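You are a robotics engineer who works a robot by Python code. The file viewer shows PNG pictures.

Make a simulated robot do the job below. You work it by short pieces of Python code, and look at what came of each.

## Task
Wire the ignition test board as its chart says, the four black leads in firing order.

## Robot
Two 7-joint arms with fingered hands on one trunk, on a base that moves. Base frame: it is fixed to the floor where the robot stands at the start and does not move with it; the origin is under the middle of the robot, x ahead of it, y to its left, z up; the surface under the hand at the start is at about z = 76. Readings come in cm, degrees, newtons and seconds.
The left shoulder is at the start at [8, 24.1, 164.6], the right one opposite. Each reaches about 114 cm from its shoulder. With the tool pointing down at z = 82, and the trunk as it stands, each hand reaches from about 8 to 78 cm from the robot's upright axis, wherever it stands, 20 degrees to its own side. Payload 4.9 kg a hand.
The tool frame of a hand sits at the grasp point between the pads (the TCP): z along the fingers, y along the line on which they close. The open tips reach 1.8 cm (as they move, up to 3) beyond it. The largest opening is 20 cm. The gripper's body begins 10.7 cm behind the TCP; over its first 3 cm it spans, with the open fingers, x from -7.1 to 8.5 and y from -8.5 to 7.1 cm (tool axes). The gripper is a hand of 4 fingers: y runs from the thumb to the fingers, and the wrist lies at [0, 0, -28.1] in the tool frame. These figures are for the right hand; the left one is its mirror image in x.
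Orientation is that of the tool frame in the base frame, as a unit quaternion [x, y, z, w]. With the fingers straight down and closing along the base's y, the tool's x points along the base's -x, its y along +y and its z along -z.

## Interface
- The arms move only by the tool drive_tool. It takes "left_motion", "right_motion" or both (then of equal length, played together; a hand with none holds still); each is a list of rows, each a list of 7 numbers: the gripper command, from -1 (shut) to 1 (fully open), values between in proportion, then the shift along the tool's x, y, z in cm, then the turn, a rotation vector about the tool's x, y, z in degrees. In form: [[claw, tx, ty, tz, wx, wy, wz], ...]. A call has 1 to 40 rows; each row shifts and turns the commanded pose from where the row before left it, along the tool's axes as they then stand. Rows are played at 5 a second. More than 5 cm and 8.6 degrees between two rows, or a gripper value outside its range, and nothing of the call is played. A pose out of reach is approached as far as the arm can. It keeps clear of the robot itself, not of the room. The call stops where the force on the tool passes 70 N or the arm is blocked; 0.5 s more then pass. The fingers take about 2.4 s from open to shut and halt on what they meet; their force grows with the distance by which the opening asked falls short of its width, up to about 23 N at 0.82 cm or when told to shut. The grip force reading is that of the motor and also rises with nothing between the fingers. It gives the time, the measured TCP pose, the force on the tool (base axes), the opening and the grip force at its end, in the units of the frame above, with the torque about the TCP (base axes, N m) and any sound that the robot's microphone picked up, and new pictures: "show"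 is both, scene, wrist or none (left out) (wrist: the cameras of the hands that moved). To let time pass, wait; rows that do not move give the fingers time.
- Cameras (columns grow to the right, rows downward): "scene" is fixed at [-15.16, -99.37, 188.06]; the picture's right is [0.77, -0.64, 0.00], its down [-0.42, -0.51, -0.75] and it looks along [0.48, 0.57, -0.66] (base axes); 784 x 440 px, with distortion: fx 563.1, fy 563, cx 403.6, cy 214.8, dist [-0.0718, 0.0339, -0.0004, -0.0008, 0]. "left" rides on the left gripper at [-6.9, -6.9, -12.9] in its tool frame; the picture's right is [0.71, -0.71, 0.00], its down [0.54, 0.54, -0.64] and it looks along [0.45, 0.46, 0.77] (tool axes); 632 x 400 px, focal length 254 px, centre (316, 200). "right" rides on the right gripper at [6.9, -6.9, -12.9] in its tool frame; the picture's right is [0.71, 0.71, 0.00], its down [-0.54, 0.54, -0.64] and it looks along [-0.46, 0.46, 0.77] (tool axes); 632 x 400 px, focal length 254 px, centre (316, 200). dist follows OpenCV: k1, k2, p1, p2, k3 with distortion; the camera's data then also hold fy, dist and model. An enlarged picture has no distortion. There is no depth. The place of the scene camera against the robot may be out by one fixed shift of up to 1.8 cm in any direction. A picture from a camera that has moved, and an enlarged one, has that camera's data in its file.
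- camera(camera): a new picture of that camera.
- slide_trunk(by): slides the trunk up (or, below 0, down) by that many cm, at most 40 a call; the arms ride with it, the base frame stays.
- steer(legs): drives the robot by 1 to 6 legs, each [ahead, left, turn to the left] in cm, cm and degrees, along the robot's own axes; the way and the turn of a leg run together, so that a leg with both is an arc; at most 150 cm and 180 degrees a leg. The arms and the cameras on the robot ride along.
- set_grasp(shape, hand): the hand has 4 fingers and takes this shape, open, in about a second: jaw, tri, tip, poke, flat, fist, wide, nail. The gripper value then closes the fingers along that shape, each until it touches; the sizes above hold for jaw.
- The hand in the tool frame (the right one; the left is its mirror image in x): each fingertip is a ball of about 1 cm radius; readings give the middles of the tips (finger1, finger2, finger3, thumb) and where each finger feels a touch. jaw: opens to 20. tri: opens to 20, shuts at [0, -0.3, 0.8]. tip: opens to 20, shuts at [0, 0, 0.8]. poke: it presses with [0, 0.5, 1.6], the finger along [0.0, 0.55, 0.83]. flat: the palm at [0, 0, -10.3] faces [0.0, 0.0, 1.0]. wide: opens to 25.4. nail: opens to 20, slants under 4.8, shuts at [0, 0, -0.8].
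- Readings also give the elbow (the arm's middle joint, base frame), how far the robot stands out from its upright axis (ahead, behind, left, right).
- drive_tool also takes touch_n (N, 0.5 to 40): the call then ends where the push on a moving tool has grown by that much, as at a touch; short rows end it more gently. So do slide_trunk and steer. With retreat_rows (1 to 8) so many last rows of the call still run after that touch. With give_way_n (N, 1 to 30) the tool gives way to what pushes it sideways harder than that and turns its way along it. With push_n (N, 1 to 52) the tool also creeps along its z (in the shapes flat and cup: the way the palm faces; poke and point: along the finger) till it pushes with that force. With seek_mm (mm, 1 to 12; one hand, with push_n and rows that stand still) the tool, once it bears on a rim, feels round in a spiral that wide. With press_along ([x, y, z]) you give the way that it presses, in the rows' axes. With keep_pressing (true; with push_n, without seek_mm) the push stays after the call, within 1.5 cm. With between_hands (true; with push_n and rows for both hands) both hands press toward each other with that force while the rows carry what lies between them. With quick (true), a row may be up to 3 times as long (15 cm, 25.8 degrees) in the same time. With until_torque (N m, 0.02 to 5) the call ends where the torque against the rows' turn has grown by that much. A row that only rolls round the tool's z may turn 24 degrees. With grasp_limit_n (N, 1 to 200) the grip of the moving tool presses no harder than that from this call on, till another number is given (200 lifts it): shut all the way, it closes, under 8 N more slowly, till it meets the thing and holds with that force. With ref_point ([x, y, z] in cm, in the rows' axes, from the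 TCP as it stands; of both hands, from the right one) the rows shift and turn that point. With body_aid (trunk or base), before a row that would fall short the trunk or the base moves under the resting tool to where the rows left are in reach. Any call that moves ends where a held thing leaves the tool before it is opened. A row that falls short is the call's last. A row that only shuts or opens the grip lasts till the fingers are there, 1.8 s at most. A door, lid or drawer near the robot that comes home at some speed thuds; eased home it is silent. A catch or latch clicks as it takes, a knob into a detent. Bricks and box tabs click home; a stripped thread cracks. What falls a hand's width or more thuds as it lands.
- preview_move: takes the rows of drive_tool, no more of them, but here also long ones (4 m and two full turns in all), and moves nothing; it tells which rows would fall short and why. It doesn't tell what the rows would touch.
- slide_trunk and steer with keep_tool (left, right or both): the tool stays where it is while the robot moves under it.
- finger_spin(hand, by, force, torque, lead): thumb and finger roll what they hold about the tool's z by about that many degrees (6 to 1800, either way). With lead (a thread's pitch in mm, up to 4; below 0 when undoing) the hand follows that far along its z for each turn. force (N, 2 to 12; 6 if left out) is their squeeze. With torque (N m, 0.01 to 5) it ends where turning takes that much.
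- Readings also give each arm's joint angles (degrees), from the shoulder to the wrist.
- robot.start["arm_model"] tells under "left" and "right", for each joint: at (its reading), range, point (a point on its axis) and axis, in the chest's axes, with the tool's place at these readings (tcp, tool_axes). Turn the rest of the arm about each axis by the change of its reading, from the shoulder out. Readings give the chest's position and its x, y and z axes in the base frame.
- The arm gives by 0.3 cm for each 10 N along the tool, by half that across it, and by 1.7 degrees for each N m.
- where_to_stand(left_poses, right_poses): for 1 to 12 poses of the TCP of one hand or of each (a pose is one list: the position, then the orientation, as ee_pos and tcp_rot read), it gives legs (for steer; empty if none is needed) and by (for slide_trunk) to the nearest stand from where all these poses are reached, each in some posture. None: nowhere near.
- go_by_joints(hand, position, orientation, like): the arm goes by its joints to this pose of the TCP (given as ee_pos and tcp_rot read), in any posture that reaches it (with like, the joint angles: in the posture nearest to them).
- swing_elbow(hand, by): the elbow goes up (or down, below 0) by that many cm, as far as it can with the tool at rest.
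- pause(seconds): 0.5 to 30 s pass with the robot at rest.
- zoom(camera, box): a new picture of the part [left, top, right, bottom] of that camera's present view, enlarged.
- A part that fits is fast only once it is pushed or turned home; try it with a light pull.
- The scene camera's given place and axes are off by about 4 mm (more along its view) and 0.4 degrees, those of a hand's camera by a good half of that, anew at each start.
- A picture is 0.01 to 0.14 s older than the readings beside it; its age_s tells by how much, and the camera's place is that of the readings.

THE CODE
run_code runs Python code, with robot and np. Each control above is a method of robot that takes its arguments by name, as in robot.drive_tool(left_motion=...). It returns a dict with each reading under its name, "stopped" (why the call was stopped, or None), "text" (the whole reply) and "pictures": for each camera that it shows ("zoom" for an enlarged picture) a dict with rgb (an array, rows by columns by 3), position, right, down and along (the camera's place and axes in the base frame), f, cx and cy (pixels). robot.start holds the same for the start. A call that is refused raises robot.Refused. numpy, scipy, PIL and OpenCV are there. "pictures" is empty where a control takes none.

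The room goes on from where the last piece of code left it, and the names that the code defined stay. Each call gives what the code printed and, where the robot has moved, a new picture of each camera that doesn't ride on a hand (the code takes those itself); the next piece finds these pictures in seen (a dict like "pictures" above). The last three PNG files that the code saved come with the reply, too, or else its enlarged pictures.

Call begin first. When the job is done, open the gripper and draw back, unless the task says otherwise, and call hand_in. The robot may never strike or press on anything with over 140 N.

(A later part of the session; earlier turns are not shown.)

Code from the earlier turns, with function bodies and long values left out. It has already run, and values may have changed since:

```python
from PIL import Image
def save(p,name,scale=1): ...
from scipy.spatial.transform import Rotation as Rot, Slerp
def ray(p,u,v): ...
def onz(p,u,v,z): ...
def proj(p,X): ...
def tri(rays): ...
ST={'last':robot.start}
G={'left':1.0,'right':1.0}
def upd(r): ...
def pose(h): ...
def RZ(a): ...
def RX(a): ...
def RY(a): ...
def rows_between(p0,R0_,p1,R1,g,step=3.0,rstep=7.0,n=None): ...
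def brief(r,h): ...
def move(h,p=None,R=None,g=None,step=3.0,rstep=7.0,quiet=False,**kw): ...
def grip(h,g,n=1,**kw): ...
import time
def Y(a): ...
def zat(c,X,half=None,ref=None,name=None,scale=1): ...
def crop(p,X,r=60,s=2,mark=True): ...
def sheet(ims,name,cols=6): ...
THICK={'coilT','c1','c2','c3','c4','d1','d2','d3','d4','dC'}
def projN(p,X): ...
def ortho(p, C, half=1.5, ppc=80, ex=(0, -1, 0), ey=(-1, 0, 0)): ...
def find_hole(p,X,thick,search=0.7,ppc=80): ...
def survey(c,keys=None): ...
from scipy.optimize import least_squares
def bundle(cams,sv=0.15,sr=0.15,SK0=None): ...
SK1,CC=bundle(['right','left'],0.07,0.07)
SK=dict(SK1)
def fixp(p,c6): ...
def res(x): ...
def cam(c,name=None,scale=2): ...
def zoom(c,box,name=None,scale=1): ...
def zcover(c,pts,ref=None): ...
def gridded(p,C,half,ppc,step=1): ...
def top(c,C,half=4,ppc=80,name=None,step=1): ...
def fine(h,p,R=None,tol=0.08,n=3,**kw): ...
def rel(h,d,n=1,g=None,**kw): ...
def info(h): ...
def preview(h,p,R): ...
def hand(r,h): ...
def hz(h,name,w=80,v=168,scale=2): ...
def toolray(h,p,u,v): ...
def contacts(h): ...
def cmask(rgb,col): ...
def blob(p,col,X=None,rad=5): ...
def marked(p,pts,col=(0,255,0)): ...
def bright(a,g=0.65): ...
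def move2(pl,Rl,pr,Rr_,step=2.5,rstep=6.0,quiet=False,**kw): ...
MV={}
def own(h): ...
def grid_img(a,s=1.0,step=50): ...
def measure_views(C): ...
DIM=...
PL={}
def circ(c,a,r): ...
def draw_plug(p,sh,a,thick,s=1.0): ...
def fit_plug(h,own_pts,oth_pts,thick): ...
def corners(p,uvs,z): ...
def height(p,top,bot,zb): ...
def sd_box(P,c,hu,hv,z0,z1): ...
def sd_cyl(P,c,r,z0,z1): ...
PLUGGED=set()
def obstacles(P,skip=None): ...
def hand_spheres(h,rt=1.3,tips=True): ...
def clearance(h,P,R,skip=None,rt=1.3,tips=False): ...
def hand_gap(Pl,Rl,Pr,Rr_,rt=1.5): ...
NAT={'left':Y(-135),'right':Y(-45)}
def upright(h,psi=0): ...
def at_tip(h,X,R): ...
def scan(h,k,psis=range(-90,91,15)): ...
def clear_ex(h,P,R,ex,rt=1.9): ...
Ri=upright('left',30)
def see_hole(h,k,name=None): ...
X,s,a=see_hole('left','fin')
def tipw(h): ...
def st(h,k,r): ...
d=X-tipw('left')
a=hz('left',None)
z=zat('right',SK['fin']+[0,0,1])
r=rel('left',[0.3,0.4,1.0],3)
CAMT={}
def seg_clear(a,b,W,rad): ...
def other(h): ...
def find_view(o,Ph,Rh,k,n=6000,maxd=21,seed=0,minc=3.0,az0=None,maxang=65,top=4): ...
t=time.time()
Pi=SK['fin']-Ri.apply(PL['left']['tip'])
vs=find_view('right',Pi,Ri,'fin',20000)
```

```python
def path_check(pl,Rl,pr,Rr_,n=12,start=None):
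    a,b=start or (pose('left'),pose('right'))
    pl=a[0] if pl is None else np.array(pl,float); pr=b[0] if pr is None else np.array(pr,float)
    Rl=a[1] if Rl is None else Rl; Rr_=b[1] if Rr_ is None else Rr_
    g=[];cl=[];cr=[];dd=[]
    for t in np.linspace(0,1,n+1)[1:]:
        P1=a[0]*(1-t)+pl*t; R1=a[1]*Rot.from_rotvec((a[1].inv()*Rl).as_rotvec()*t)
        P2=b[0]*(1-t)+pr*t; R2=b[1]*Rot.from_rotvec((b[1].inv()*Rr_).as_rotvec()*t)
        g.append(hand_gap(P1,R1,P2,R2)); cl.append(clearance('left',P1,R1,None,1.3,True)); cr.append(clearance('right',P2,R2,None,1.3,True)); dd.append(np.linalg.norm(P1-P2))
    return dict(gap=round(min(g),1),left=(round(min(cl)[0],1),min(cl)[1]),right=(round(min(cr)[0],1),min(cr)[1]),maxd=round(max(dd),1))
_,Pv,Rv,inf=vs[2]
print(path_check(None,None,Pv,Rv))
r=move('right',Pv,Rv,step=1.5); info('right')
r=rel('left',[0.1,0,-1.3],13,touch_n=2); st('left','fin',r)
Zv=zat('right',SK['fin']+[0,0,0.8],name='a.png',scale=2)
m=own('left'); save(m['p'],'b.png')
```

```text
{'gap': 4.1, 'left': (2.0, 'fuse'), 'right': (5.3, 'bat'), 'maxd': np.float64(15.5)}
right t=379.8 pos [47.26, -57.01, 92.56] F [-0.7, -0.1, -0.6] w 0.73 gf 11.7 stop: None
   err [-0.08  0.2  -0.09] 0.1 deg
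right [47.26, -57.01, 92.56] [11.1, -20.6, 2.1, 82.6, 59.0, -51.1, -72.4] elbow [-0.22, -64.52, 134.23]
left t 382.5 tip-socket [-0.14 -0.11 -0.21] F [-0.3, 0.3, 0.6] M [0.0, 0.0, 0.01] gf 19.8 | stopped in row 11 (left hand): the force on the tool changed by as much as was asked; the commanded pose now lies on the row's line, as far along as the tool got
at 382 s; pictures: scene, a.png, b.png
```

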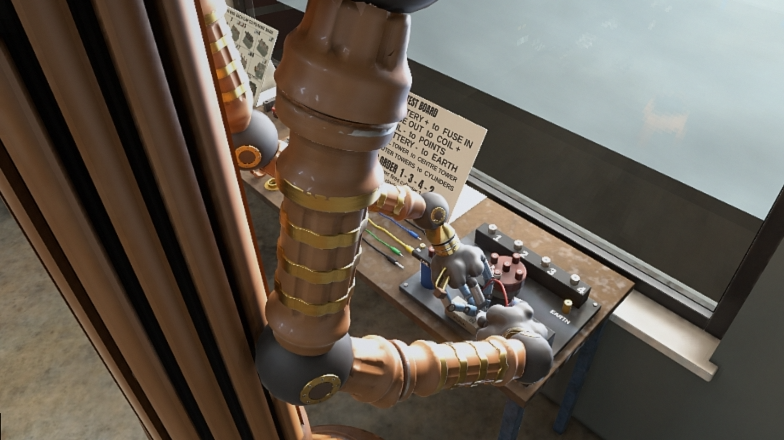

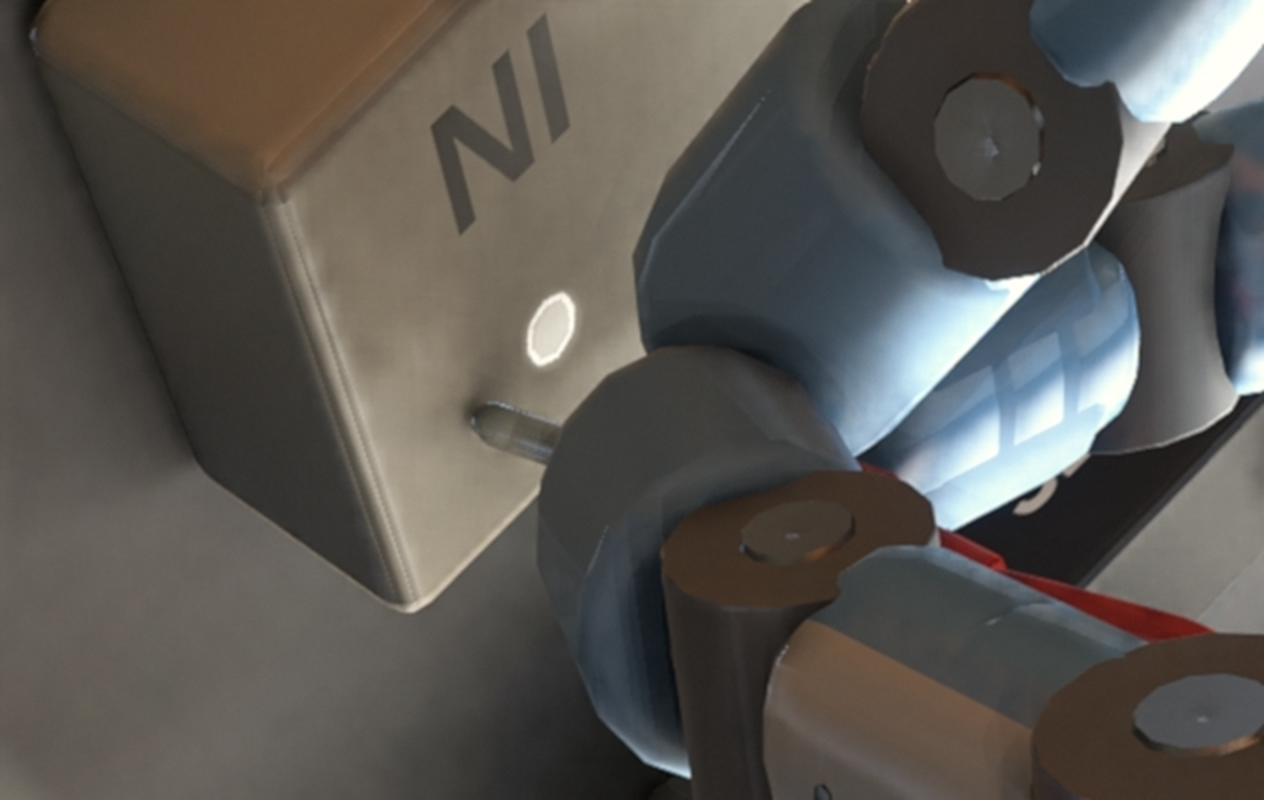

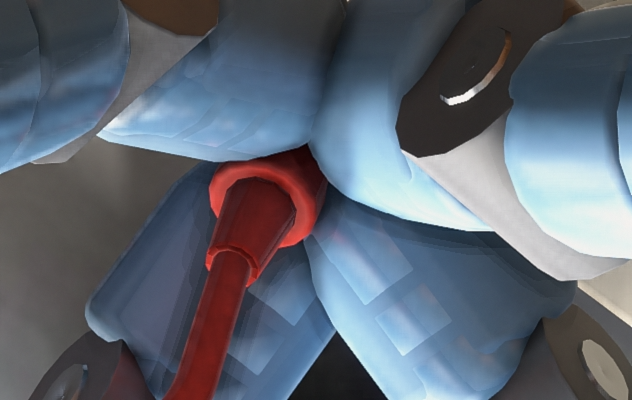

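```python
def refit(h,k,Zv,tip_uv,hole_uv,m,own_pts,dz=0.03):
    D=DIM[k in THICK]; H=onz(Zv,*hole_uv,SK[k][2]); T=onz(Zv,*tip_uv,SK[k][2]+dz)
    print('hole seen',H-SK[k],'tip-hole',T-H)
    P,R=m['P'],m['R']; Tt=R.inv().apply(SK[k]+(T-H)-P)
    tc=np.array([x for x in m['touch'] if x is not None]); ring=(m['tips'].mean(0)+tc.mean(0))/2 if len(tc)==4 else m['tips'].mean(0)
    def unpack(x):
        a=np.array([x[3],x[4],-1.0]); return x[:3],a/np.linalg.norm(a)
    def res(x):
        sh,a=unpack(x); out=[]
        for kk,uv in own_pts.items(): out+=list((proj(m['p'],P+R.apply(sh+a*D[kk]))-uv)/3)
        return np.r_[out,np.cross(ring-sh,a)/0.1,(sh+a*D['tip']-Tt)/0.12]
    s=least_squares(res,[0,0,2.4,0,0]); sh,a=unpack(s.x)
    PL[h]=dict(sh=sh,a=a,tip=sh+a*D['tip'],thick=k in THICK)
    print(h,'shoulder',sh,'axis',a,'tilt %.1f'%np.degrees(np.arccos(-a[2])),'tip',PL[h]['tip'],'vs',Tt,'world axis',R.apply(a),'res',s.fun)
    print('   fingertip clearance over shoulder',np.round((m['tips']-sh)@a-1.15,2))
    return T-H
refit('left','fin',Zv,(473/2,417/2),(551/2,329/2),m,dict(rear=(263,204),rel=(234,267)));
hand(ST['last'],'left')
```

```text
hole seen [-0.34 -0.13  0.  ] tip-hole [ 0.13 -0.99  0.03]
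left shoulder [-0.07 -0.18  2.06] axis [-0.14  0.2  -0.97] tilt 14.2 tip [ 0.12 -0.46  3.37] vs [ 0.01 -0.36  3.43] world axis [-0.03  0.24  0.97] res [-0.14  0.26  0.58 -0.11  1.48  2.19  0.24  0.94 -0.79 -0.48]
   fingertip clearance over shoulder [0.52 0.55 0.54 0.39]
left t 382.5 pos [52.01, -46.11, 84.09] F [-0.3, 0.3, 0.6] w 1.92 gf 19.8 
   tips [[-1.38, -0.42, 0.48], [0.47, 1.2, 0.52], [0.88, -0.02, 0.22], [0.07, -1.02, 0.28]] 
   touch [[-0.93, 0.07, 0.48], [0.04, 0.61, 0.49], [0.16, 0.05, 0.44], [-0.02, -0.42, 0.33]] stopped in row 11 (left hand): the force on the tool changed by as much as was asked; the commanded pose now lies on the row's line, as far along as the tool got
at 382 s; pictures: none, as the robot has not moved
```

```python
def upright_from(h,R):
    a=R.apply(PL[h]['a']); ax=np.cross(a,[0,0,1]); s=np.linalg.norm(ax)
    return Rot.from_rotvec(ax/max(s,1e-9)*np.arcsin(s))*R
Ri=upright_from('left',pose('left')[1]); Pi=at_tip('left',SK['fin'],Ri)
print(clear_ex('left',Pi-[0,0,1.35],Ri,['fin','fuse']),hand_gap(Pi,Ri,*pose('right')))
Sh=hand_spheres('left'); print('sight',seg_clear(SK['fin']+[0,0,.15],Zv['position'],Pi+Ri.apply(Sh[:,:3]),Sh[:,3]))
_,Pv,Rv,inf=vs[0]
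print('alt',seg_clear(SK['fin']+[0,0,.15],Pv+Rv.apply(CAMT['right'][0]),Pi+Ri.apply(Sh[:,:3]),Sh[:,3]),hand_gap(Pi,Ri,Pv,Rv))
```

```text
d1 1.9 dist 2.1 3.2713109493955814
sight 0.6859033516782758
alt 0.9549612650601766 1.8895354098282957
at 382 s; pictures: none, as the robot has not moved
```

```python
rel('left',[0,0,0.8],2)
fine('left',Pi+[0,0,0.6],Ri,step=1,rstep=3,tol=0.12,n=1)
st('left','fin',ST['last'])
r=rel('left',[0,0,-1.5],15,touch_n=2); st('left','fin',r)
Zv=zat('right',SK['fin']+[0,0,0.8],name='a.png',scale=2)
m=own('left'); save(m['p'],'b.png')
```

```text
left t=385.6 pos [51.9, -46.07, 84.95] F [-0.1, 0.1, -0.9] w 1.94 gf 19.9 stop: None
left t 385.6 tip-socket [-0.16 -0.01  0.66] F [-0.1, 0.1, -0.9] M [-0.03, 0.0, 0.0] gf 19.9 |  
left t 388.5 tip-socket [-0.09  0.21 -0.38] F [-0.3, -0.9, -1.1] M [-0.01, 0.03, 0.02] gf 20.1 | stopped in row 12 (left hand): the force on the tool changed by as much as was asked; the commanded pose now lies on the row's line, as far along as the tool got
at 388 s; pictures: scene, a.png, b.png
```

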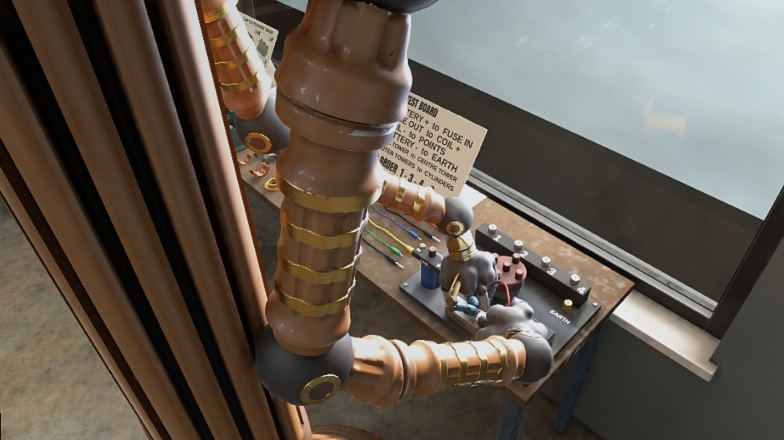

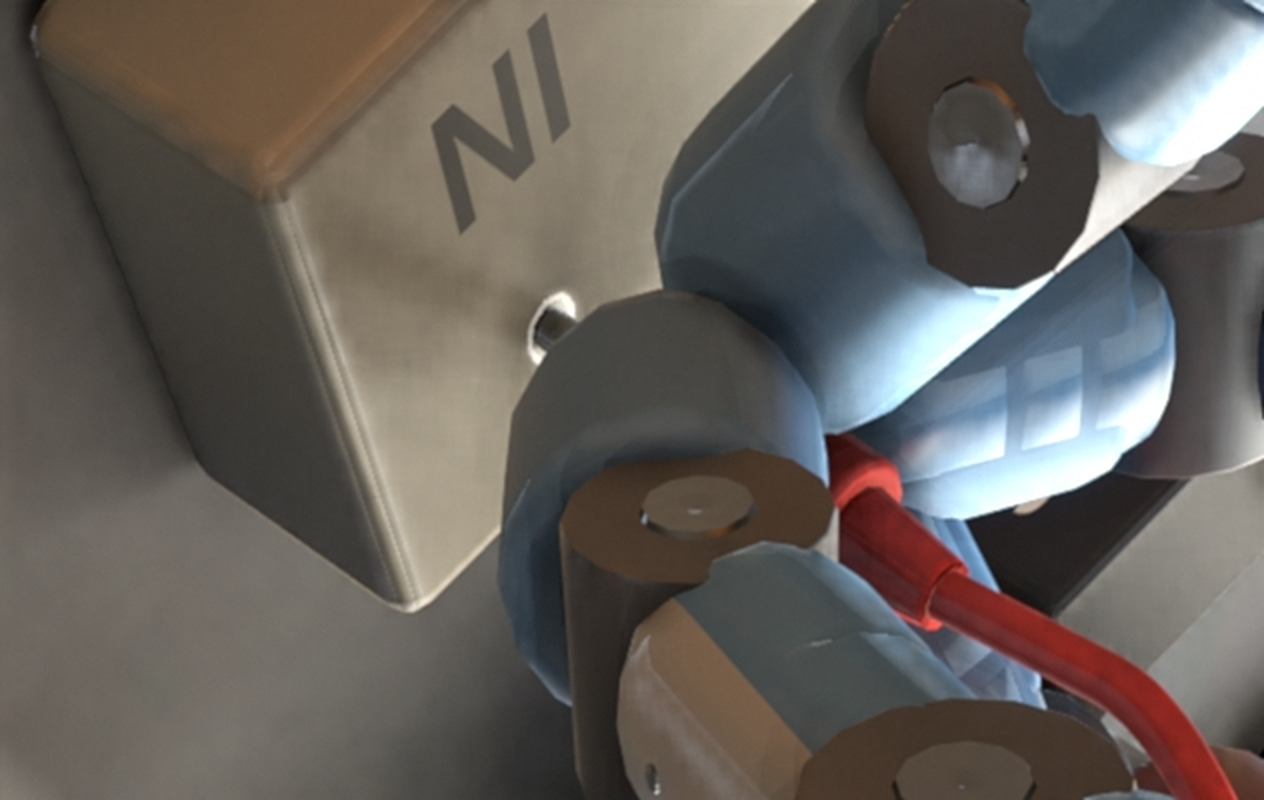

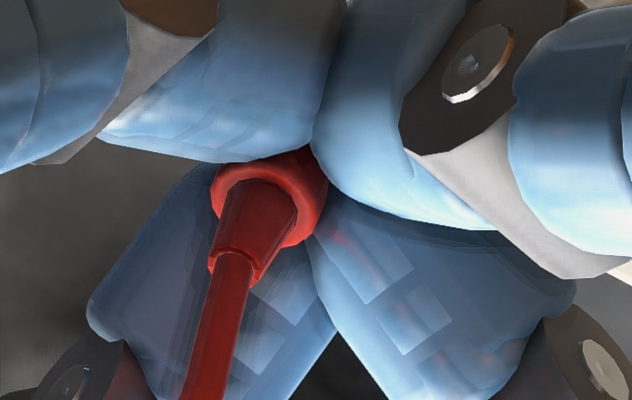

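```python
def rows_rel(h,ds,**kw):
    p,R=pose(h); rows=[[G[h]]+[float(v) for v in R.inv().apply(np.array(d,float))]+[0,0,0] for d in ds]
    return upd(robot.drive_tool(**{h+'_motion':rows},**kw))
for i in range(10):
    r=rows_rel('left',[[0,0,-0.1],[0,0,-0.1],[0,0,0],[0,0,0],[0,0,0]],touch_n=20); st('left','fin',r)
    if r['left_wrist_force'][2]>16 or r['stopped']: break
hand(r,'left')
Zv=zat('right',SK['fin']+[0,0,0.8],name='a.png',scale=1.5)
m=own('left'); save(m['p'],'b.png')
```

```text
left t 390.0 tip-socket [-0.05  0.11 -0.41] F [-0.4, -0.3, 2.9] M [0.0, 0.02, -0.01] gf 19.8 |  
left t 391.5 tip-socket [-0.04  0.1  -0.69] F [-1.5, -0.1, 2.1] M [-0.01, 0.01, 0.0] gf 20.0 |  
left t 393.0 tip-socket [-0.08  0.11 -0.69] F [-2.0, 0.4, 3.5] M [-0.06, 0.01, -0.02] gf 19.8 |  
left t 394.5 tip-socket [-0.12  0.15 -0.88] F [0.0, 1.7, 6.6] M [-0.06, 0.02, -0.03] gf 20.1 |  
left t 396.0 tip-socket [-0.1   0.06 -0.98] F [-1.2, 2.0, 9.5] M [-0.05, -0.03, -0.04] gf 20.2 |  
left t 397.5 tip-socket [-0.06  0.11 -1.38] F [-0.2, 2.1, 8.5] M [-0.03, 0.03, 0.01] gf 20.4 |  ['heard: snap']
left t 399.0 tip-socket [ 0.02  0.22 -1.44] F [-1.4, 2.7, 11.6] M [-0.02, 0.03, 0.0] gf 20.2 |  
left t 400.2 tip-socket [-0.05  0.11 -1.55] F [-1.1, 1.8, 15.7] M [-0.08, -0.01, 0.02] gf 20.3 |  
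left t 401.4 tip-socket [-0.05  0.11 -1.59] F [-1.7, 3.6, 21.3] M [-0.09, -0.01, 0.0] gf 19.7 |  
left t 401.4 pos [51.99, -45.94, 82.69] F [-1.7, 3.6, 21.3] w 2.07 gf 19.7 
   tips [[-1.39, -0.4, 0.39], [0.49, 1.28, 0.45], [0.77, -0.13, 0.16], [-0.03, -0.93, 0.25]] 
   touch [[-0.91, -0.14, 0.42], [0.03, 0.76, 0.38], [0.21, 0.0, 0.27], [-0.01, -0.39, 0.36]]
at 401 s; pictures: scene, a.png, b.png
```

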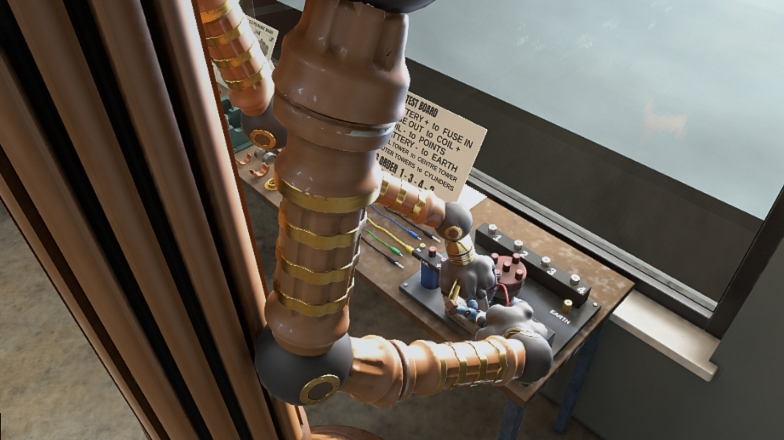

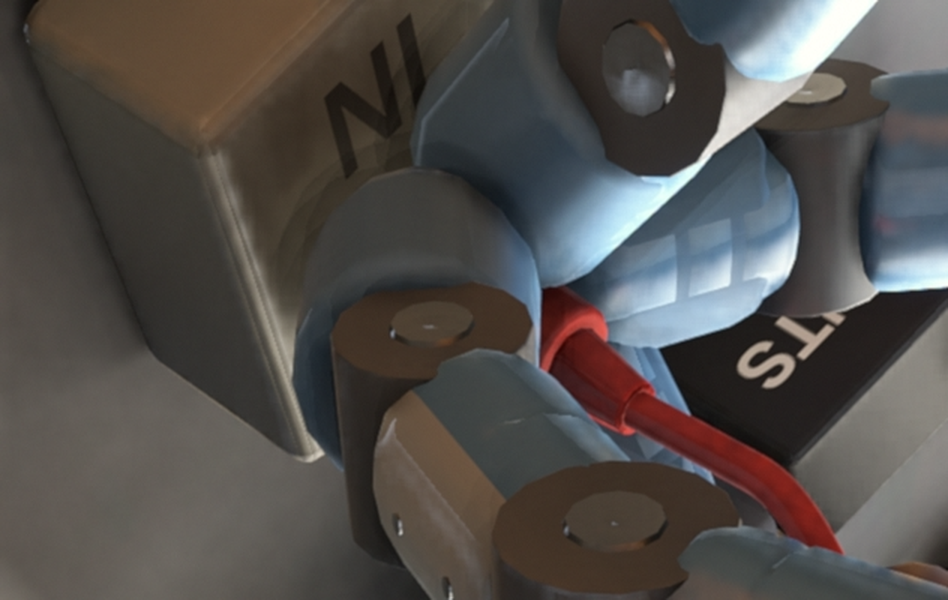

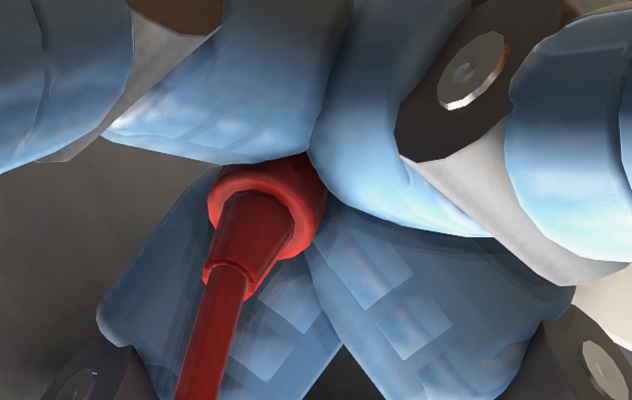

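```python
r=rows_rel('left',[[0,0,0.15]]*4+[[0,0,0]]*3); st('left','fin',r)
r=rows_rel('left',[[0,0,0.06]]*3+[[0,0,0]]*3,touch_n=3); st('left','fin',r)
```

```text
left t 402.9 tip-socket [-0.07  0.13 -1.51] F [-0.1, 2.3, 3.3] M [-0.03, 0.01, -0.01] gf 20.5 |  
left t 404.3 tip-socket [-0.07  0.02 -1.39] F [1.9, 3.2, -0.3] M [0.0, -0.02, 0.01] gf 20.5 |
at 404 s; pictures: scene
```

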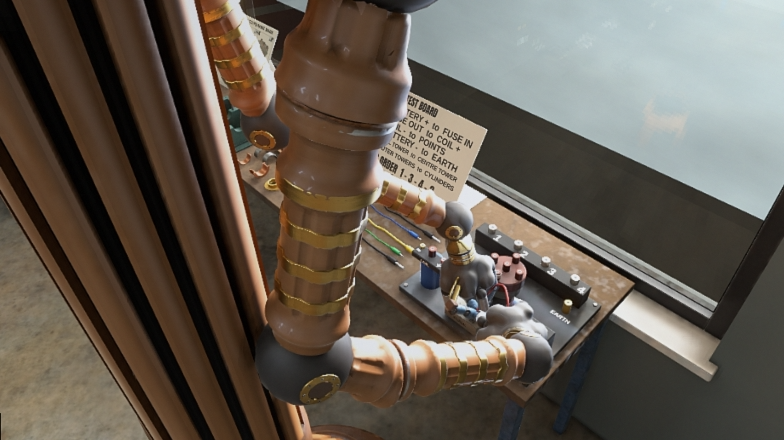

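```python
r=rows_rel('left',[[0,0,-0.1],[0,0,0]]); 
r=grip('left',-0.75,2); hand(r,'left')
P,R=pose('left')
print(path_check(P+[0,0.5,4],R,None,None), path_check(P+[-2,9,14],R,None,None,start=((P+[0,0.5,4],R),pose('right'))))
r=rel('left',[0,0.5,4],6,touch_n=6); st('left','fin',r)
G['left']=-0.65
r=move('left',P+[-2,9,14],R,step=1.2,touch_n=6)
PLUGGED.add('fin')
Zv=zat('right',SK['fin']+[0,0,1.5],name='a.png',scale=1.5)
cam('left','b.png',1.5);
```

```text
left t 406.1 pos [51.83, -45.94, 82.78] F [0.3, 0.8, 0.5] w 2.47 gf 0.0 
   tips [[-1.76, -0.41, 0.39], [0.55, 1.5, 0.33], [1.15, -0.17, 0.26], [-0.04, -1.23, 0.31]] 
   touch [[-0.88, 0.11, 0.41], [-0.01, 0.8, 0.36], [0.28, -0.1, 0.31], None]  
{'gap': 3.3, 'left': (0.1, 'fuse'), 'right': (5.2, 'bat'), 'maxd': np.float64(15.3)} {'gap': 3.9, 'left': (3.9, 'd1'), 'right': (5.2, 'bat'), 'maxd': np.float64(20.7)}
left t 408.2 tip-socket [-0.09  0.45  2.7 ] F [0.0, 0.4, 0.6] M [-0.02, 0.03, 0.0] gf 0.1 |  
left t=414.0 pos [49.71, -36.76, 96.51] F [-0.6, 0.3, -0.5] w 3.63 gf 0.1 stop: None
   err [-0.12  0.18 -0.27] 0.0 deg
at 414 s; pictures: scene, a.png, b.png
```

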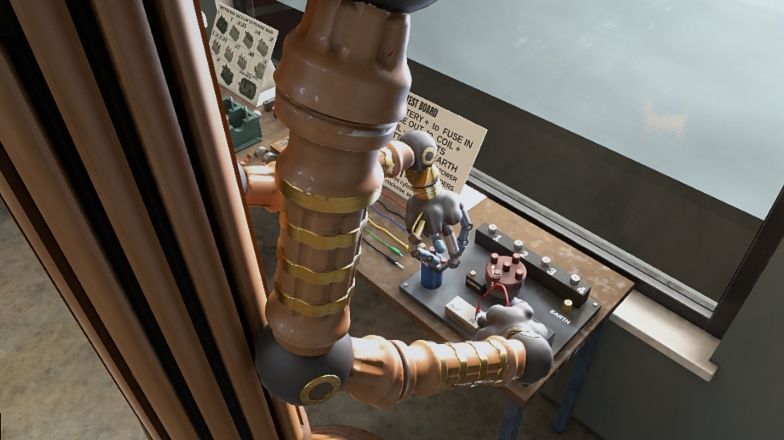

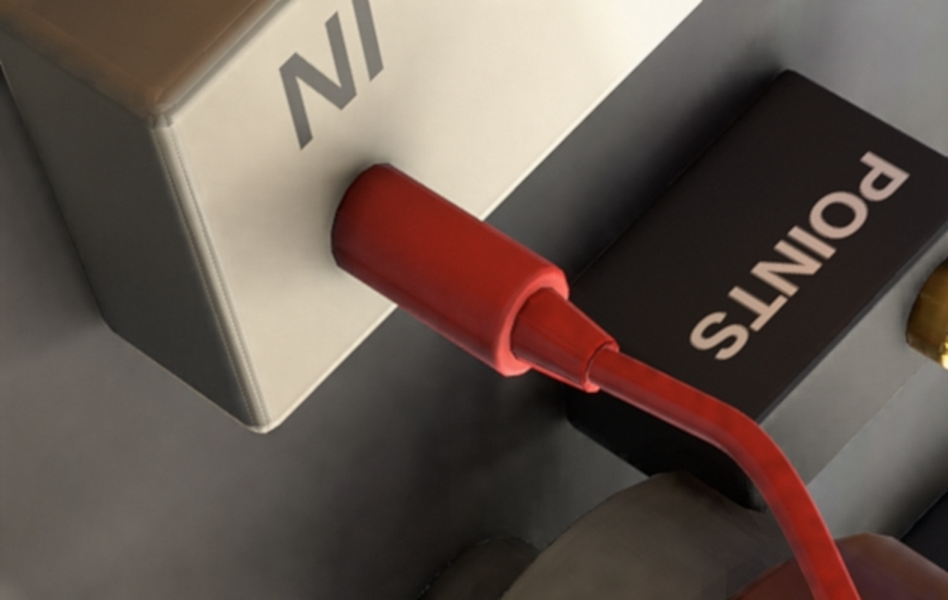

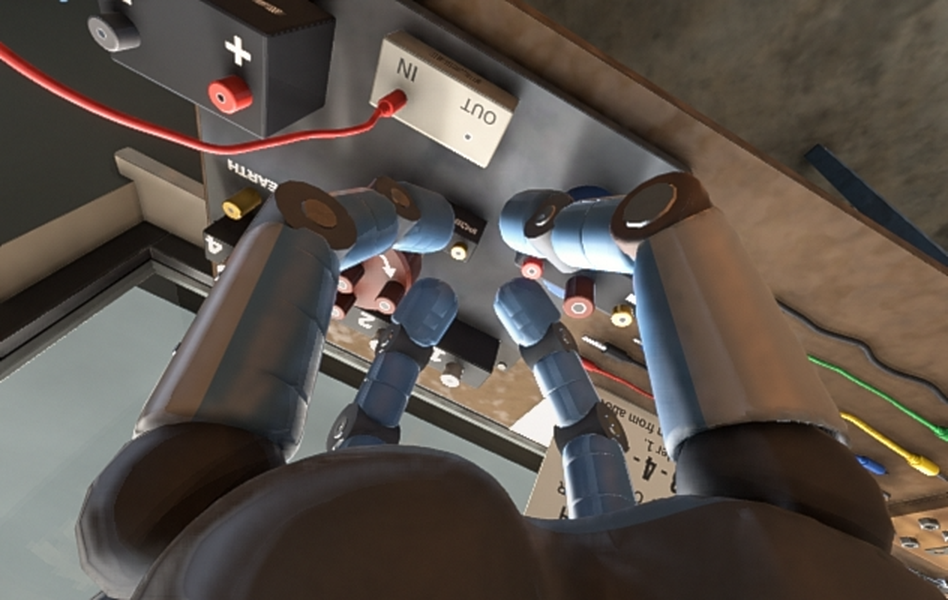

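```python
r=grip('right',-1,12,grasp_limit_n=20); hand(r,'right')
m=own('right'); 
Image.fromarray(draw_plug(m['p'],m['P']+m['R'].apply(PL['right']['sh']),m['R'].apply(PL['right']['a']),False)).save('a.png')
Ri=upright('right',0); Pi=at_tip('right',SK['bat+'],Ri)
vs=find_view('left',Pi,Ri,'bat+',12000,maxd=40)
```

```text
right t 416.5 pos [47.23, -57.01, 92.58] F [0.4, 0.2, 0.1] w 0.78 gf 19.6 
   tips [[1.35, 0.0, 0.68], [-0.01, 1.33, 0.68], [-1.34, 0.0, 0.82], [0.0, -1.15, 0.75]] 
   touch [[0.63, -0.03, 0.7], [-0.01, 0.64, 0.73], [-0.6, 0.01, 0.89], [-0.08, -0.59, 0.79]]  
18 [ 55.09 -42.19  95.85] [ 0.33 -0.71 -0.62] {'az': 125, 'el': 30, 'dist': 27, 'ang': 24, 'gap': 6.2, 'clr': 4.7, 'uv': (292, 58), 'd': np.float64(13.4)}
19 [ 58.42 -39.52  96.95] [ 0.13 -0.43 -0.89] {'az': 110, 'el': 39, 'dist': 30, 'ang': 16, 'gap': 8.3, 'clr': 5.6, 'uv': (211, 76), 'd': np.float64(16.6)}
23 [ 57.37 -41.63  98.34] [ 0.31 -0.47 -0.82] {'az': 120, 'el': 39, 'dist': 28, 'ang': 21, 'gap': 6.6, 'clr': 6.5, 'uv': (239, 44), 'd': np.float64(15.0)}
25 [ 57.57 -41.32  96.29] [ 0.24 -0.84 -0.49] {'az': 115, 'el': 30, 'dist': 28, 'ang': 29, 'gap': 7.0, 'clr': 4.1, 'uv': (326, 39), 'd': np.float64(14.5)}
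at 417 s; pictures: scene, a.png
```

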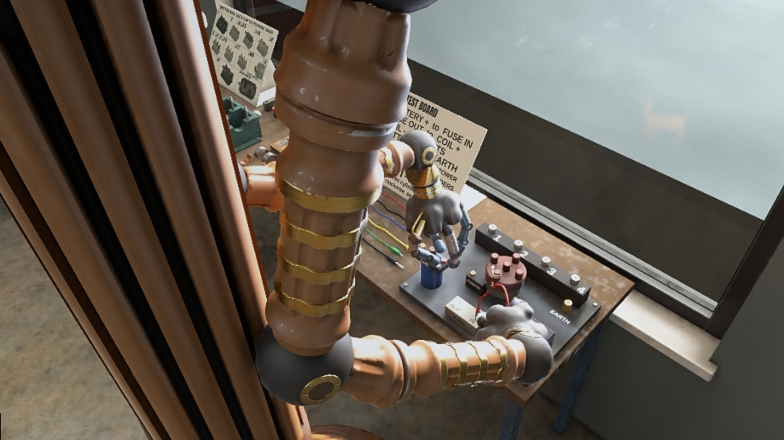

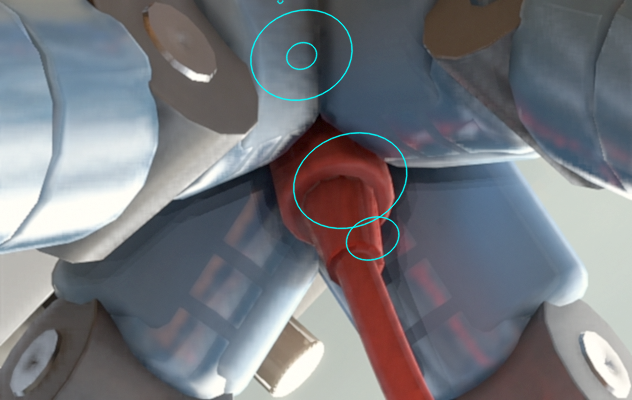

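```python
for h in ('left','right'):
    for i in range(2):
        upd(robot.pause(seconds=0.5)); p=cam(h); P,R=pose(h)
        co=R.inv().apply(p['position']-P); M=R.inv().as_matrix()@np.array([p['right'],p['down'],p['along']]).T
        print(h,co,CAMT[h][0],np.degrees(Rot.from_matrix(M.T@CAMT[h][1]).magnitude()))
print(m['R'].inv().apply(m['p']['position']-m['P']))
_,Pv,Rv,inf=vs[0]
print(path_check(None,None,Pi+[-3,-2,6],Ri)); print(path_check(Pv,Rv,Pi+[0,0,2.5],Ri,start=(pose('left'),(Pi+[-3,-2,6],Ri))))
```

```text
left [ -6.89  -6.77 -13.  ] [ -6.8   -6.7  -12.86] 0.11443064071136601
left [ -6.89  -6.77 -13.  ] [ -6.8   -6.7  -12.86] 0.11443064071136601
right [  6.51  -6.79 -12.92] [  6.69  -6.79 -12.55] 0.14894939041589286
right [  6.51  -6.79 -12.92] [  6.69  -6.79 -12.55] 0.15209333395107366
[  6.51  -6.79 -12.92]
{'gap': 9.5, 'left': (7.1, 'coil+'), 'right': (5.4, 'bat'), 'maxd': np.float64(20.6)}
{'gap': 6.2, 'left': (6.2, 'd1'), 'right': (4.4, 'bat+'), 'maxd': np.float64(19.7)}
at 419 s; pictures: scene
```

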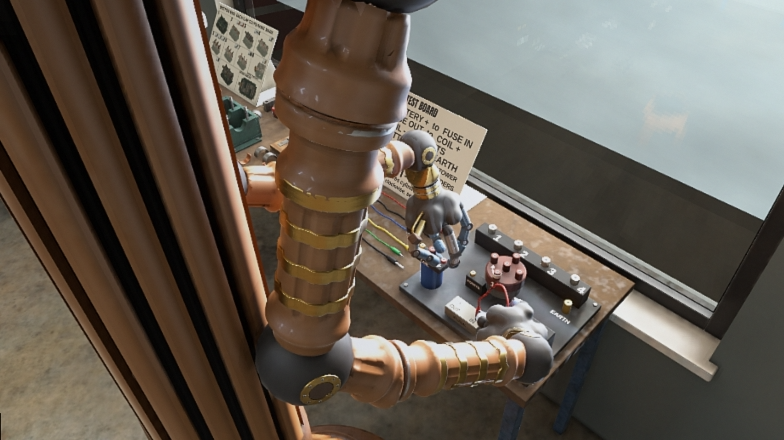

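```python
s4,c4=np.sin(np.radians(40)),np.cos(np.radians(40)); q2=np.sqrt(.5)
NOM={'right':(np.array([6.9,-6.9,-12.9]),np.array([[q2,q2,0],[-c4*q2,c4*q2,-s4],[-s4*q2,s4*q2,c4]]).T),
     'left':(np.array([-6.9,-6.9,-12.9]),np.array([[q2,-q2,0],[c4*q2,c4*q2,-s4],[s4*q2,s4*q2,c4]]).T)}
for h in NOM:
    o,M=NOM[h]; new=(o+M@CC[h][:3],M@Rot.from_rotvec(np.radians(CC[h][3:6])).as_matrix())
    print(h,new[0],np.degrees(Rot.from_matrix(new[1].T@CAMT[h][1]).as_rotvec())); CAMT[h]=new
def fixc(c,p):
    if c=='scene': return fixp(p,CC[c])
    q=dict(p); P,R=pose(c); o,M=CAMT[c]
    q['position']=P+R.apply(o); q['right'],q['down'],q['along']=(R.as_matrix()@M).T; q['f']=p['f']*(1+CC[c][6]/100); return q
def cam(c,name=None,scale=2):
    r=upd(robot.camera(camera=c)); p=fixc(c,r['pictures'][c])
    if name: save(p,name,scale)
    return p
def zoom(c,box,name=None,scale=1):
    r=upd(robot.zoom(camera=c,box=[int(round(b)) for b in box])); z=fixc(c,r['pictures']['zoom'])
    if name: save(z,name,scale)
    return z
print('left_ee_pos' in robot.camera(camera='left'))
move('right',Pi+[-3,-2,6],Ri,step=1.5,quiet=True)
grip('left',-0.9,1)
r=move2(Pv,Rv,Pi+[0,0,1.5],Ri,step=1.5); grip('right',-1,2)
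def look_both(h,k,name='a.png',model=True):
    o=other(h); m=own(h); m['q']=zat(o,SK[k]+[0,0,1.3]); MV[h]=m
    ims=[grid_img(m['p']['rgb']),grid_img(m['q']['rgb'])]
    sheet(ims,name,2); return m
m=look_both('right','bat+')
```

```text
right [  6.54  -6.66 -12.74] [ 0.04 -0.02 -0.04]
left [ -6.88  -6.72 -13.04] [ 0.07 -0.12  0.03]
False
t 425.6 L [55.19, -41.99, 96.01] R [55.07, -54.94, 93.01] err 0.28 0.38 cm 0.3 0.3 deg
at 426 s; pictures: scene, a.png
```

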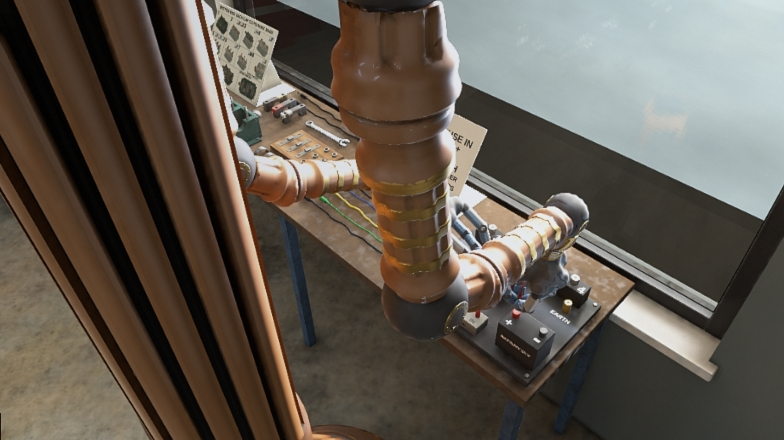

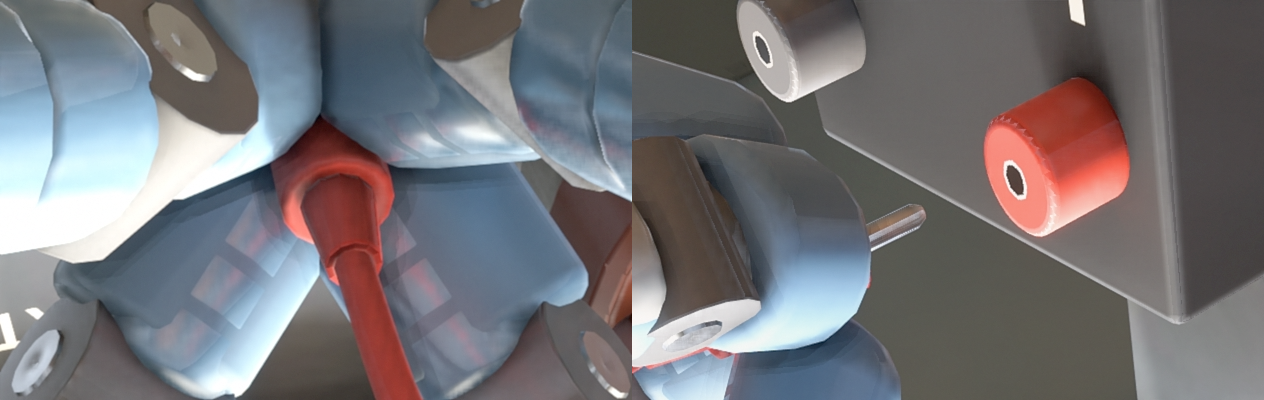

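```python
def fit2(h,k,own_pts,oth_pts,hole=None,pinpts=(),touching=False,thick=None):
    m=MV[h]; thick=(k in THICK) if thick is None else thick; D=DIM[thick]; P,R=m['P'],m['R']
    tc=np.array([x for x in (m['touch'] or []) if x is not None]); ring=(m['tips'].mean(0)+tc.mean(0))/2 if len(tc)==4 else m['tips'].mean(0)
    def unpack(x):
        a=np.array([x[3],x[4],-1.0]); return x[:3],a/np.linalg.norm(a)
    def res(x):
        sh,a=unpack(x); out=[]; dq=x[5:8]; dh=x[8:11]
        for kk,uv in own_pts.items(): out+=list((proj(m['p'],P+R.apply(sh+a*D[kk]))-uv)/3)
        for kk,uv in oth_pts.items(): out+=list((proj(m['q'],P+dh+R.apply(sh+a*D[kk])+dq)-uv)/2)
        for uv in pinpts:
            A=proj(m['q'],P+dh+R.apply(sh+a*D['tip'])+dq); B=proj(m['q'],P+dh+R.apply(sh)+dq); t=(B-A)/np.linalg.norm(B-A); w=np.array(uv)-A
            out.append((t[0]*w[1]-t[1]*w[0])/1.5)
        if hole is not None: out+=list((proj(m['q'],SK[k]+dq)-hole)/1.5)
        if touching: out.append(((P+dh+R.apply(sh+a*D['tip']))[2]-SK[k][2])/0.03)
        return np.r_[out,np.cross(ring-sh,a)/0.08,dq/0.18,dh/0.12]
    s=least_squares(res,np.r_[0,0,2.4,np.zeros(8)]); sh,a=unpack(s.x)
    PL[h]=dict(sh=sh,a=a,tip=sh+a*D['tip'],thick=thick)
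    err=P+s.x[8:11]+R.apply(PL[h]['tip'])-SK[k]
    print(h,'sh',sh,'tilt in hand %.1f'%np.degrees(np.arccos(-a[2])),'world axis',R.apply(a),'tip-hole',err,'dq',s.x[5:8],'dh',s.x[8:11],'maxres %.1f'%np.abs(s.fun).max(),'finger clr',np.round((m['tips']-sh)@a-1.15,2))
    return err
def correct(h,err,dz=0.5,rot=True):
    # move so that the tip stands dz over the hole, the plug upright
    P,R=pose(h); T=P+R.apply(PL[h]['tip']); R2=upright_from(h,R) if rot else R
    P2=T-err+[0,0,dz]-R2.apply(PL[h]['tip'])
    return move(h,P2,R2,step=0.5,rstep=3,quiet=True)
err=fit2('right','bat+',dict(rear=(338,199),rel=(355,266)),dict(tip=(293,212)),hole=(383,180),pinpts=[(238,236)])
correct('right',err); st('right','bat+',ST['last'])
r=rel('right',[0,0,-0.9],9,touch_n=3); st('right','bat+',r)
m=look_both('right','bat+')
```

```text
right sh [-0.12 -0.16  2.26] tilt in hand 7.6 world axis [ 0.02 -0.07  1.  ] tip-hole [-0.31  0.1   1.84] dq [0.14 0.09 0.01] dh [-0.06 -0.05  0.01] maxres 0.9 finger clr [0.56 0.58 0.19 0.26]
right t 427.2 tip-socket [0.03 0.03 0.37] F [0.2, 0.1, -0.1] M [-0.02, 0.01, 0.0] gf 19.9 |  
right t 428.9 tip-socket [ 0.19  0.02 -0.12] F [0.2, -0.5, -0.3] M [0.0, 0.01, -0.01] gf 20.6 | stopped in row 6 (right hand): the force on the tool changed by as much as was asked; the commanded pose now lies on the row's line, as far along as the tool got
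at 429 s; pictures: scene, a.png
```

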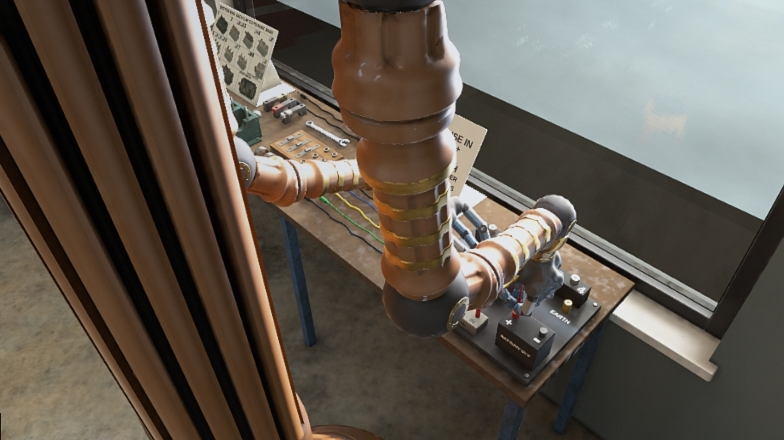

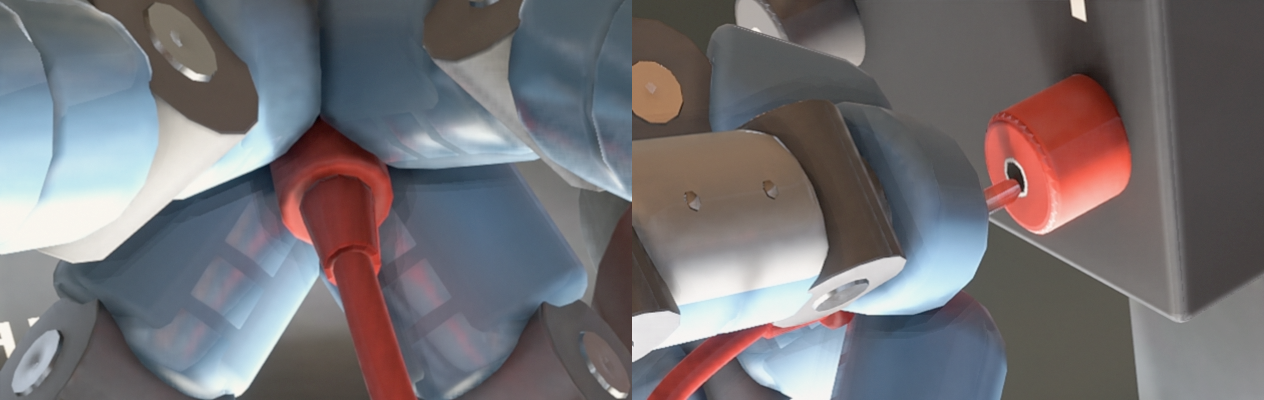

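```python
def offs(h,k,tip_uv,hole_uv,dz=0.02):
    q=MV[h]['q']; d=onz(q,*tip_uv,SK[k][2]+dz)-onz(q,*hole_uv,SK[k][2]); d[2]=0; print('tip-hole',d); return d
def retry(h,k,d,depth=0.8):
    rows_rel(h,[[0,0,0.2],[0,0,0.2],-d/2,-d/2,[0,0,0]])
    r=rel(h,[0,0,-0.4-depth],int((0.4+depth)/0.1),touch_n=4); st(h,k,r); return r
d=offs('right','bat+',(1020-632,186),(1016-632,176))
retry('right','bat+',d,0.6)
m=look_both('right','bat+')
```

```text
tip-hole [0.11 0.11 0.  ]
right t 431.9 tip-socket [ 0.04 -0.26 -0.16] F [0.3, 0.3, -1.1] M [0.01, 0.0, 0.02] gf 19.9 | stopped in row 6 (right hand): the force on the tool changed by as much as was asked; the commanded pose now lies on the row's line, as far along as the tool got
at 432 s; pictures: scene, a.png
```

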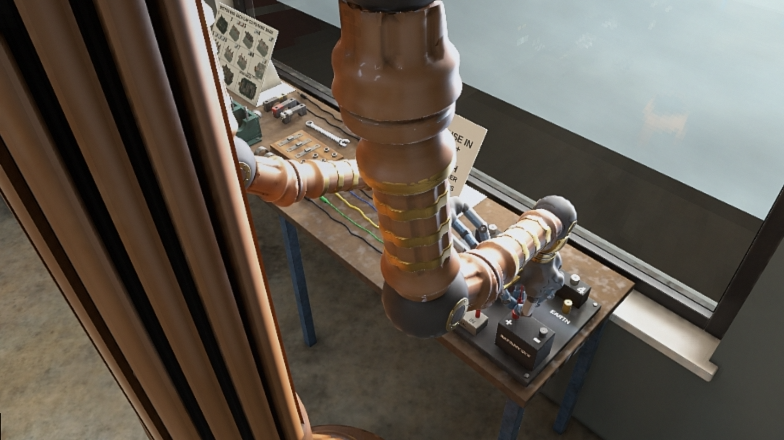

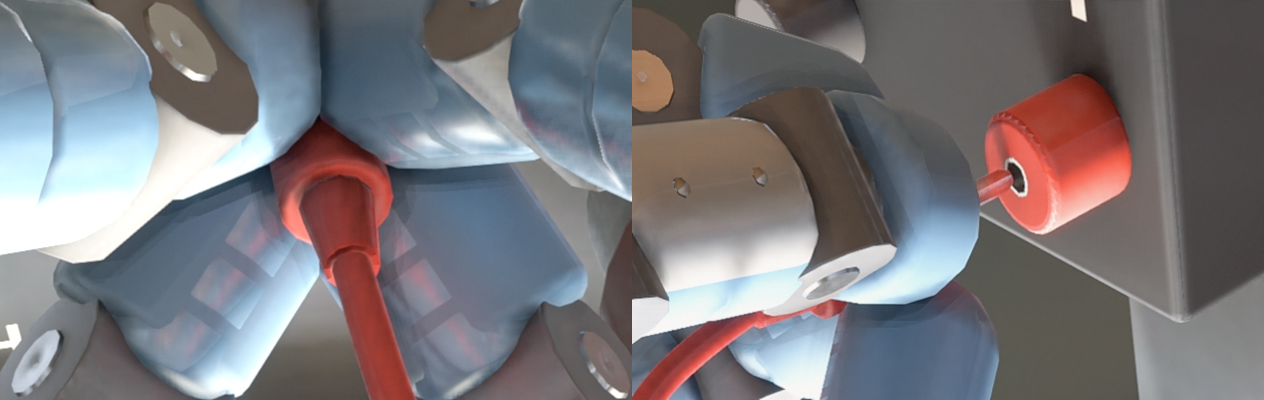

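```python
def press(h,k,n=14,fmax=16,rim=6.5,stepz=0.2):
    snap=False; L_=-DIM[k in THICK]['tip']
    for i in range(n):
        r=rows_rel(h,[[0,0,-stepz/2]]*2+[[0,0,0]]*3,touch_n=20); 
        dz=(tipw(h)-SK[k])[2]; F=r[h+'_wrist_force']; hd=[l for l in r['text'].split('\n') if l.startswith('heard')]
        print('  %.2f'%dz,F,hd or '',r['stopped'] or '')
        if any('snap' in l for l in hd): snap=True
        if r['stopped'] or F[2]>(fmax if snap or dz<-L_+0.1 else fmax+6): break
        if dz>-0.45 and F[2]>rim: print('  on the rim'); break
    return snap
press('right','bat+'); hand(ST['last'],'right')
m=look_both('right','bat+')
```

```text
-0.14 [-0.6, 1.2, 2.2]  
  -0.39 [-0.1, 1.9, 2.6]  
  -0.63 [-0.8, 2.0, 4.4]  
  -0.93 [0.3, 1.7, 1.6]  
  -0.90 [-1.3, 1.1, 5.5]  
  -1.06 [0.0, 0.0, 7.8]  
  -1.29 [-0.7, 1.7, 9.0]  
  -1.46 [-1.3, 3.2, 9.1] ['heard: snap'] 
  -1.44 [-1.6, 2.2, 12.2]  
  -1.46 [-3.1, 2.3, 15.8]  
  -1.48 [-4.0, 2.8, 21.3]  
right t 445.1 pos [55.48, -54.91, 89.82] F [-4.0, 2.8, 21.3] w 0.77 gf 20.1 
   tips [[1.24, 0.01, 0.71], [-0.01, 1.33, 0.68], [-1.14, 0.13, 0.83], [0.0, -1.15, 0.75]] 
   touch [[0.64, -0.04, 0.61], [-0.02, 0.69, 0.75], [-0.58, 0.16, 0.83], [0.05, -0.52, 0.73]]
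at 445 s; pictures: scene, a.png
```

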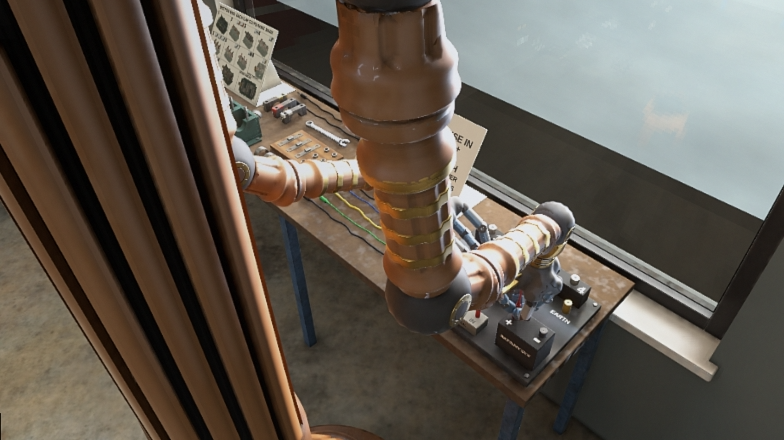

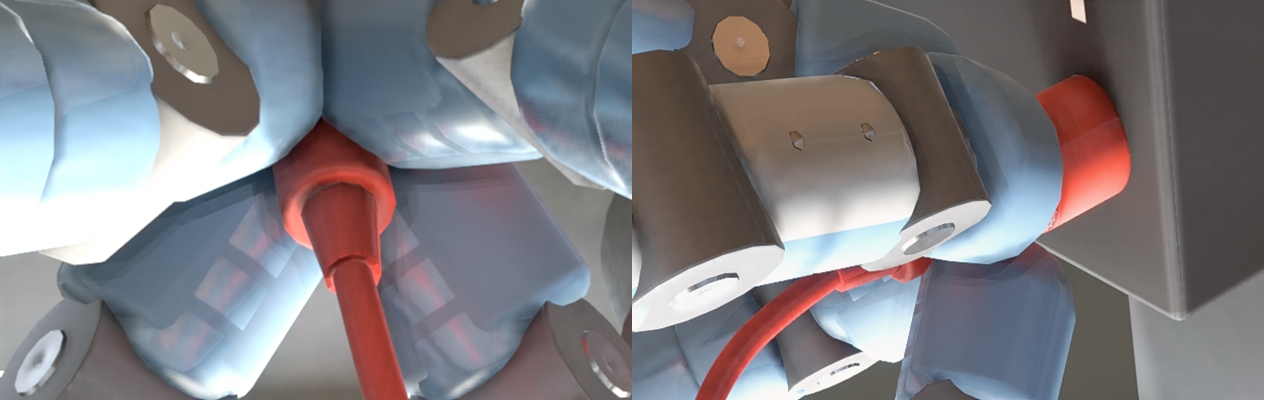

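```python
def release(h,k,away,g=-0.68,up=4.5):
    F=ST['last'][h+'_wrist_force']
    r=rows_rel(h,[[0,0,max(0,F[2]-3)*0.03/2]]*2+[[0,0,0]])
    r=grip(h,g,6); 
    for i in range(3):
        if not r.get(h+'_touch'): break
        r=grip(h,g,4)
    hand(r,h); P,R=pose(h)
    r=rel(h,R.apply([0,0,-1])*up*0.5+np.array([0,0,up*0.5]),6,touch_n=6)
    if r['stopped']: print('STOP',r['stopped']); return r
    PLUGGED.add(k)
    r=move(h,P+np.array(away,float),R,step=1.2,touch_n=6)
    return r
release('right','bat+',[0,-9,13])
zat('left',SK['bat+']+[0,0,1.5],name='a.png')
cam('left','b.png',1.5);
```

```text
right t 448.2 pos [55.42, -54.93, 89.9] F [0.5, 0.8, 0.2] w 3.22 gf 0.1 
   tips [[2.7, 0.06, 0.8], [0.01, 2.63, 0.81], [-2.59, 0.0, 0.78], [0.05, -2.68, 0.83]] 
   touch None  
right t=456.0 pos [55.46, -64.19, 102.79] F [-0.3, 0.8, -0.1] w 3.22 gf 0.2 stop: None
   err [ 0.04 -0.26 -0.11] 0.0 deg
at 456 s; pictures: scene, a.png, b.png
```

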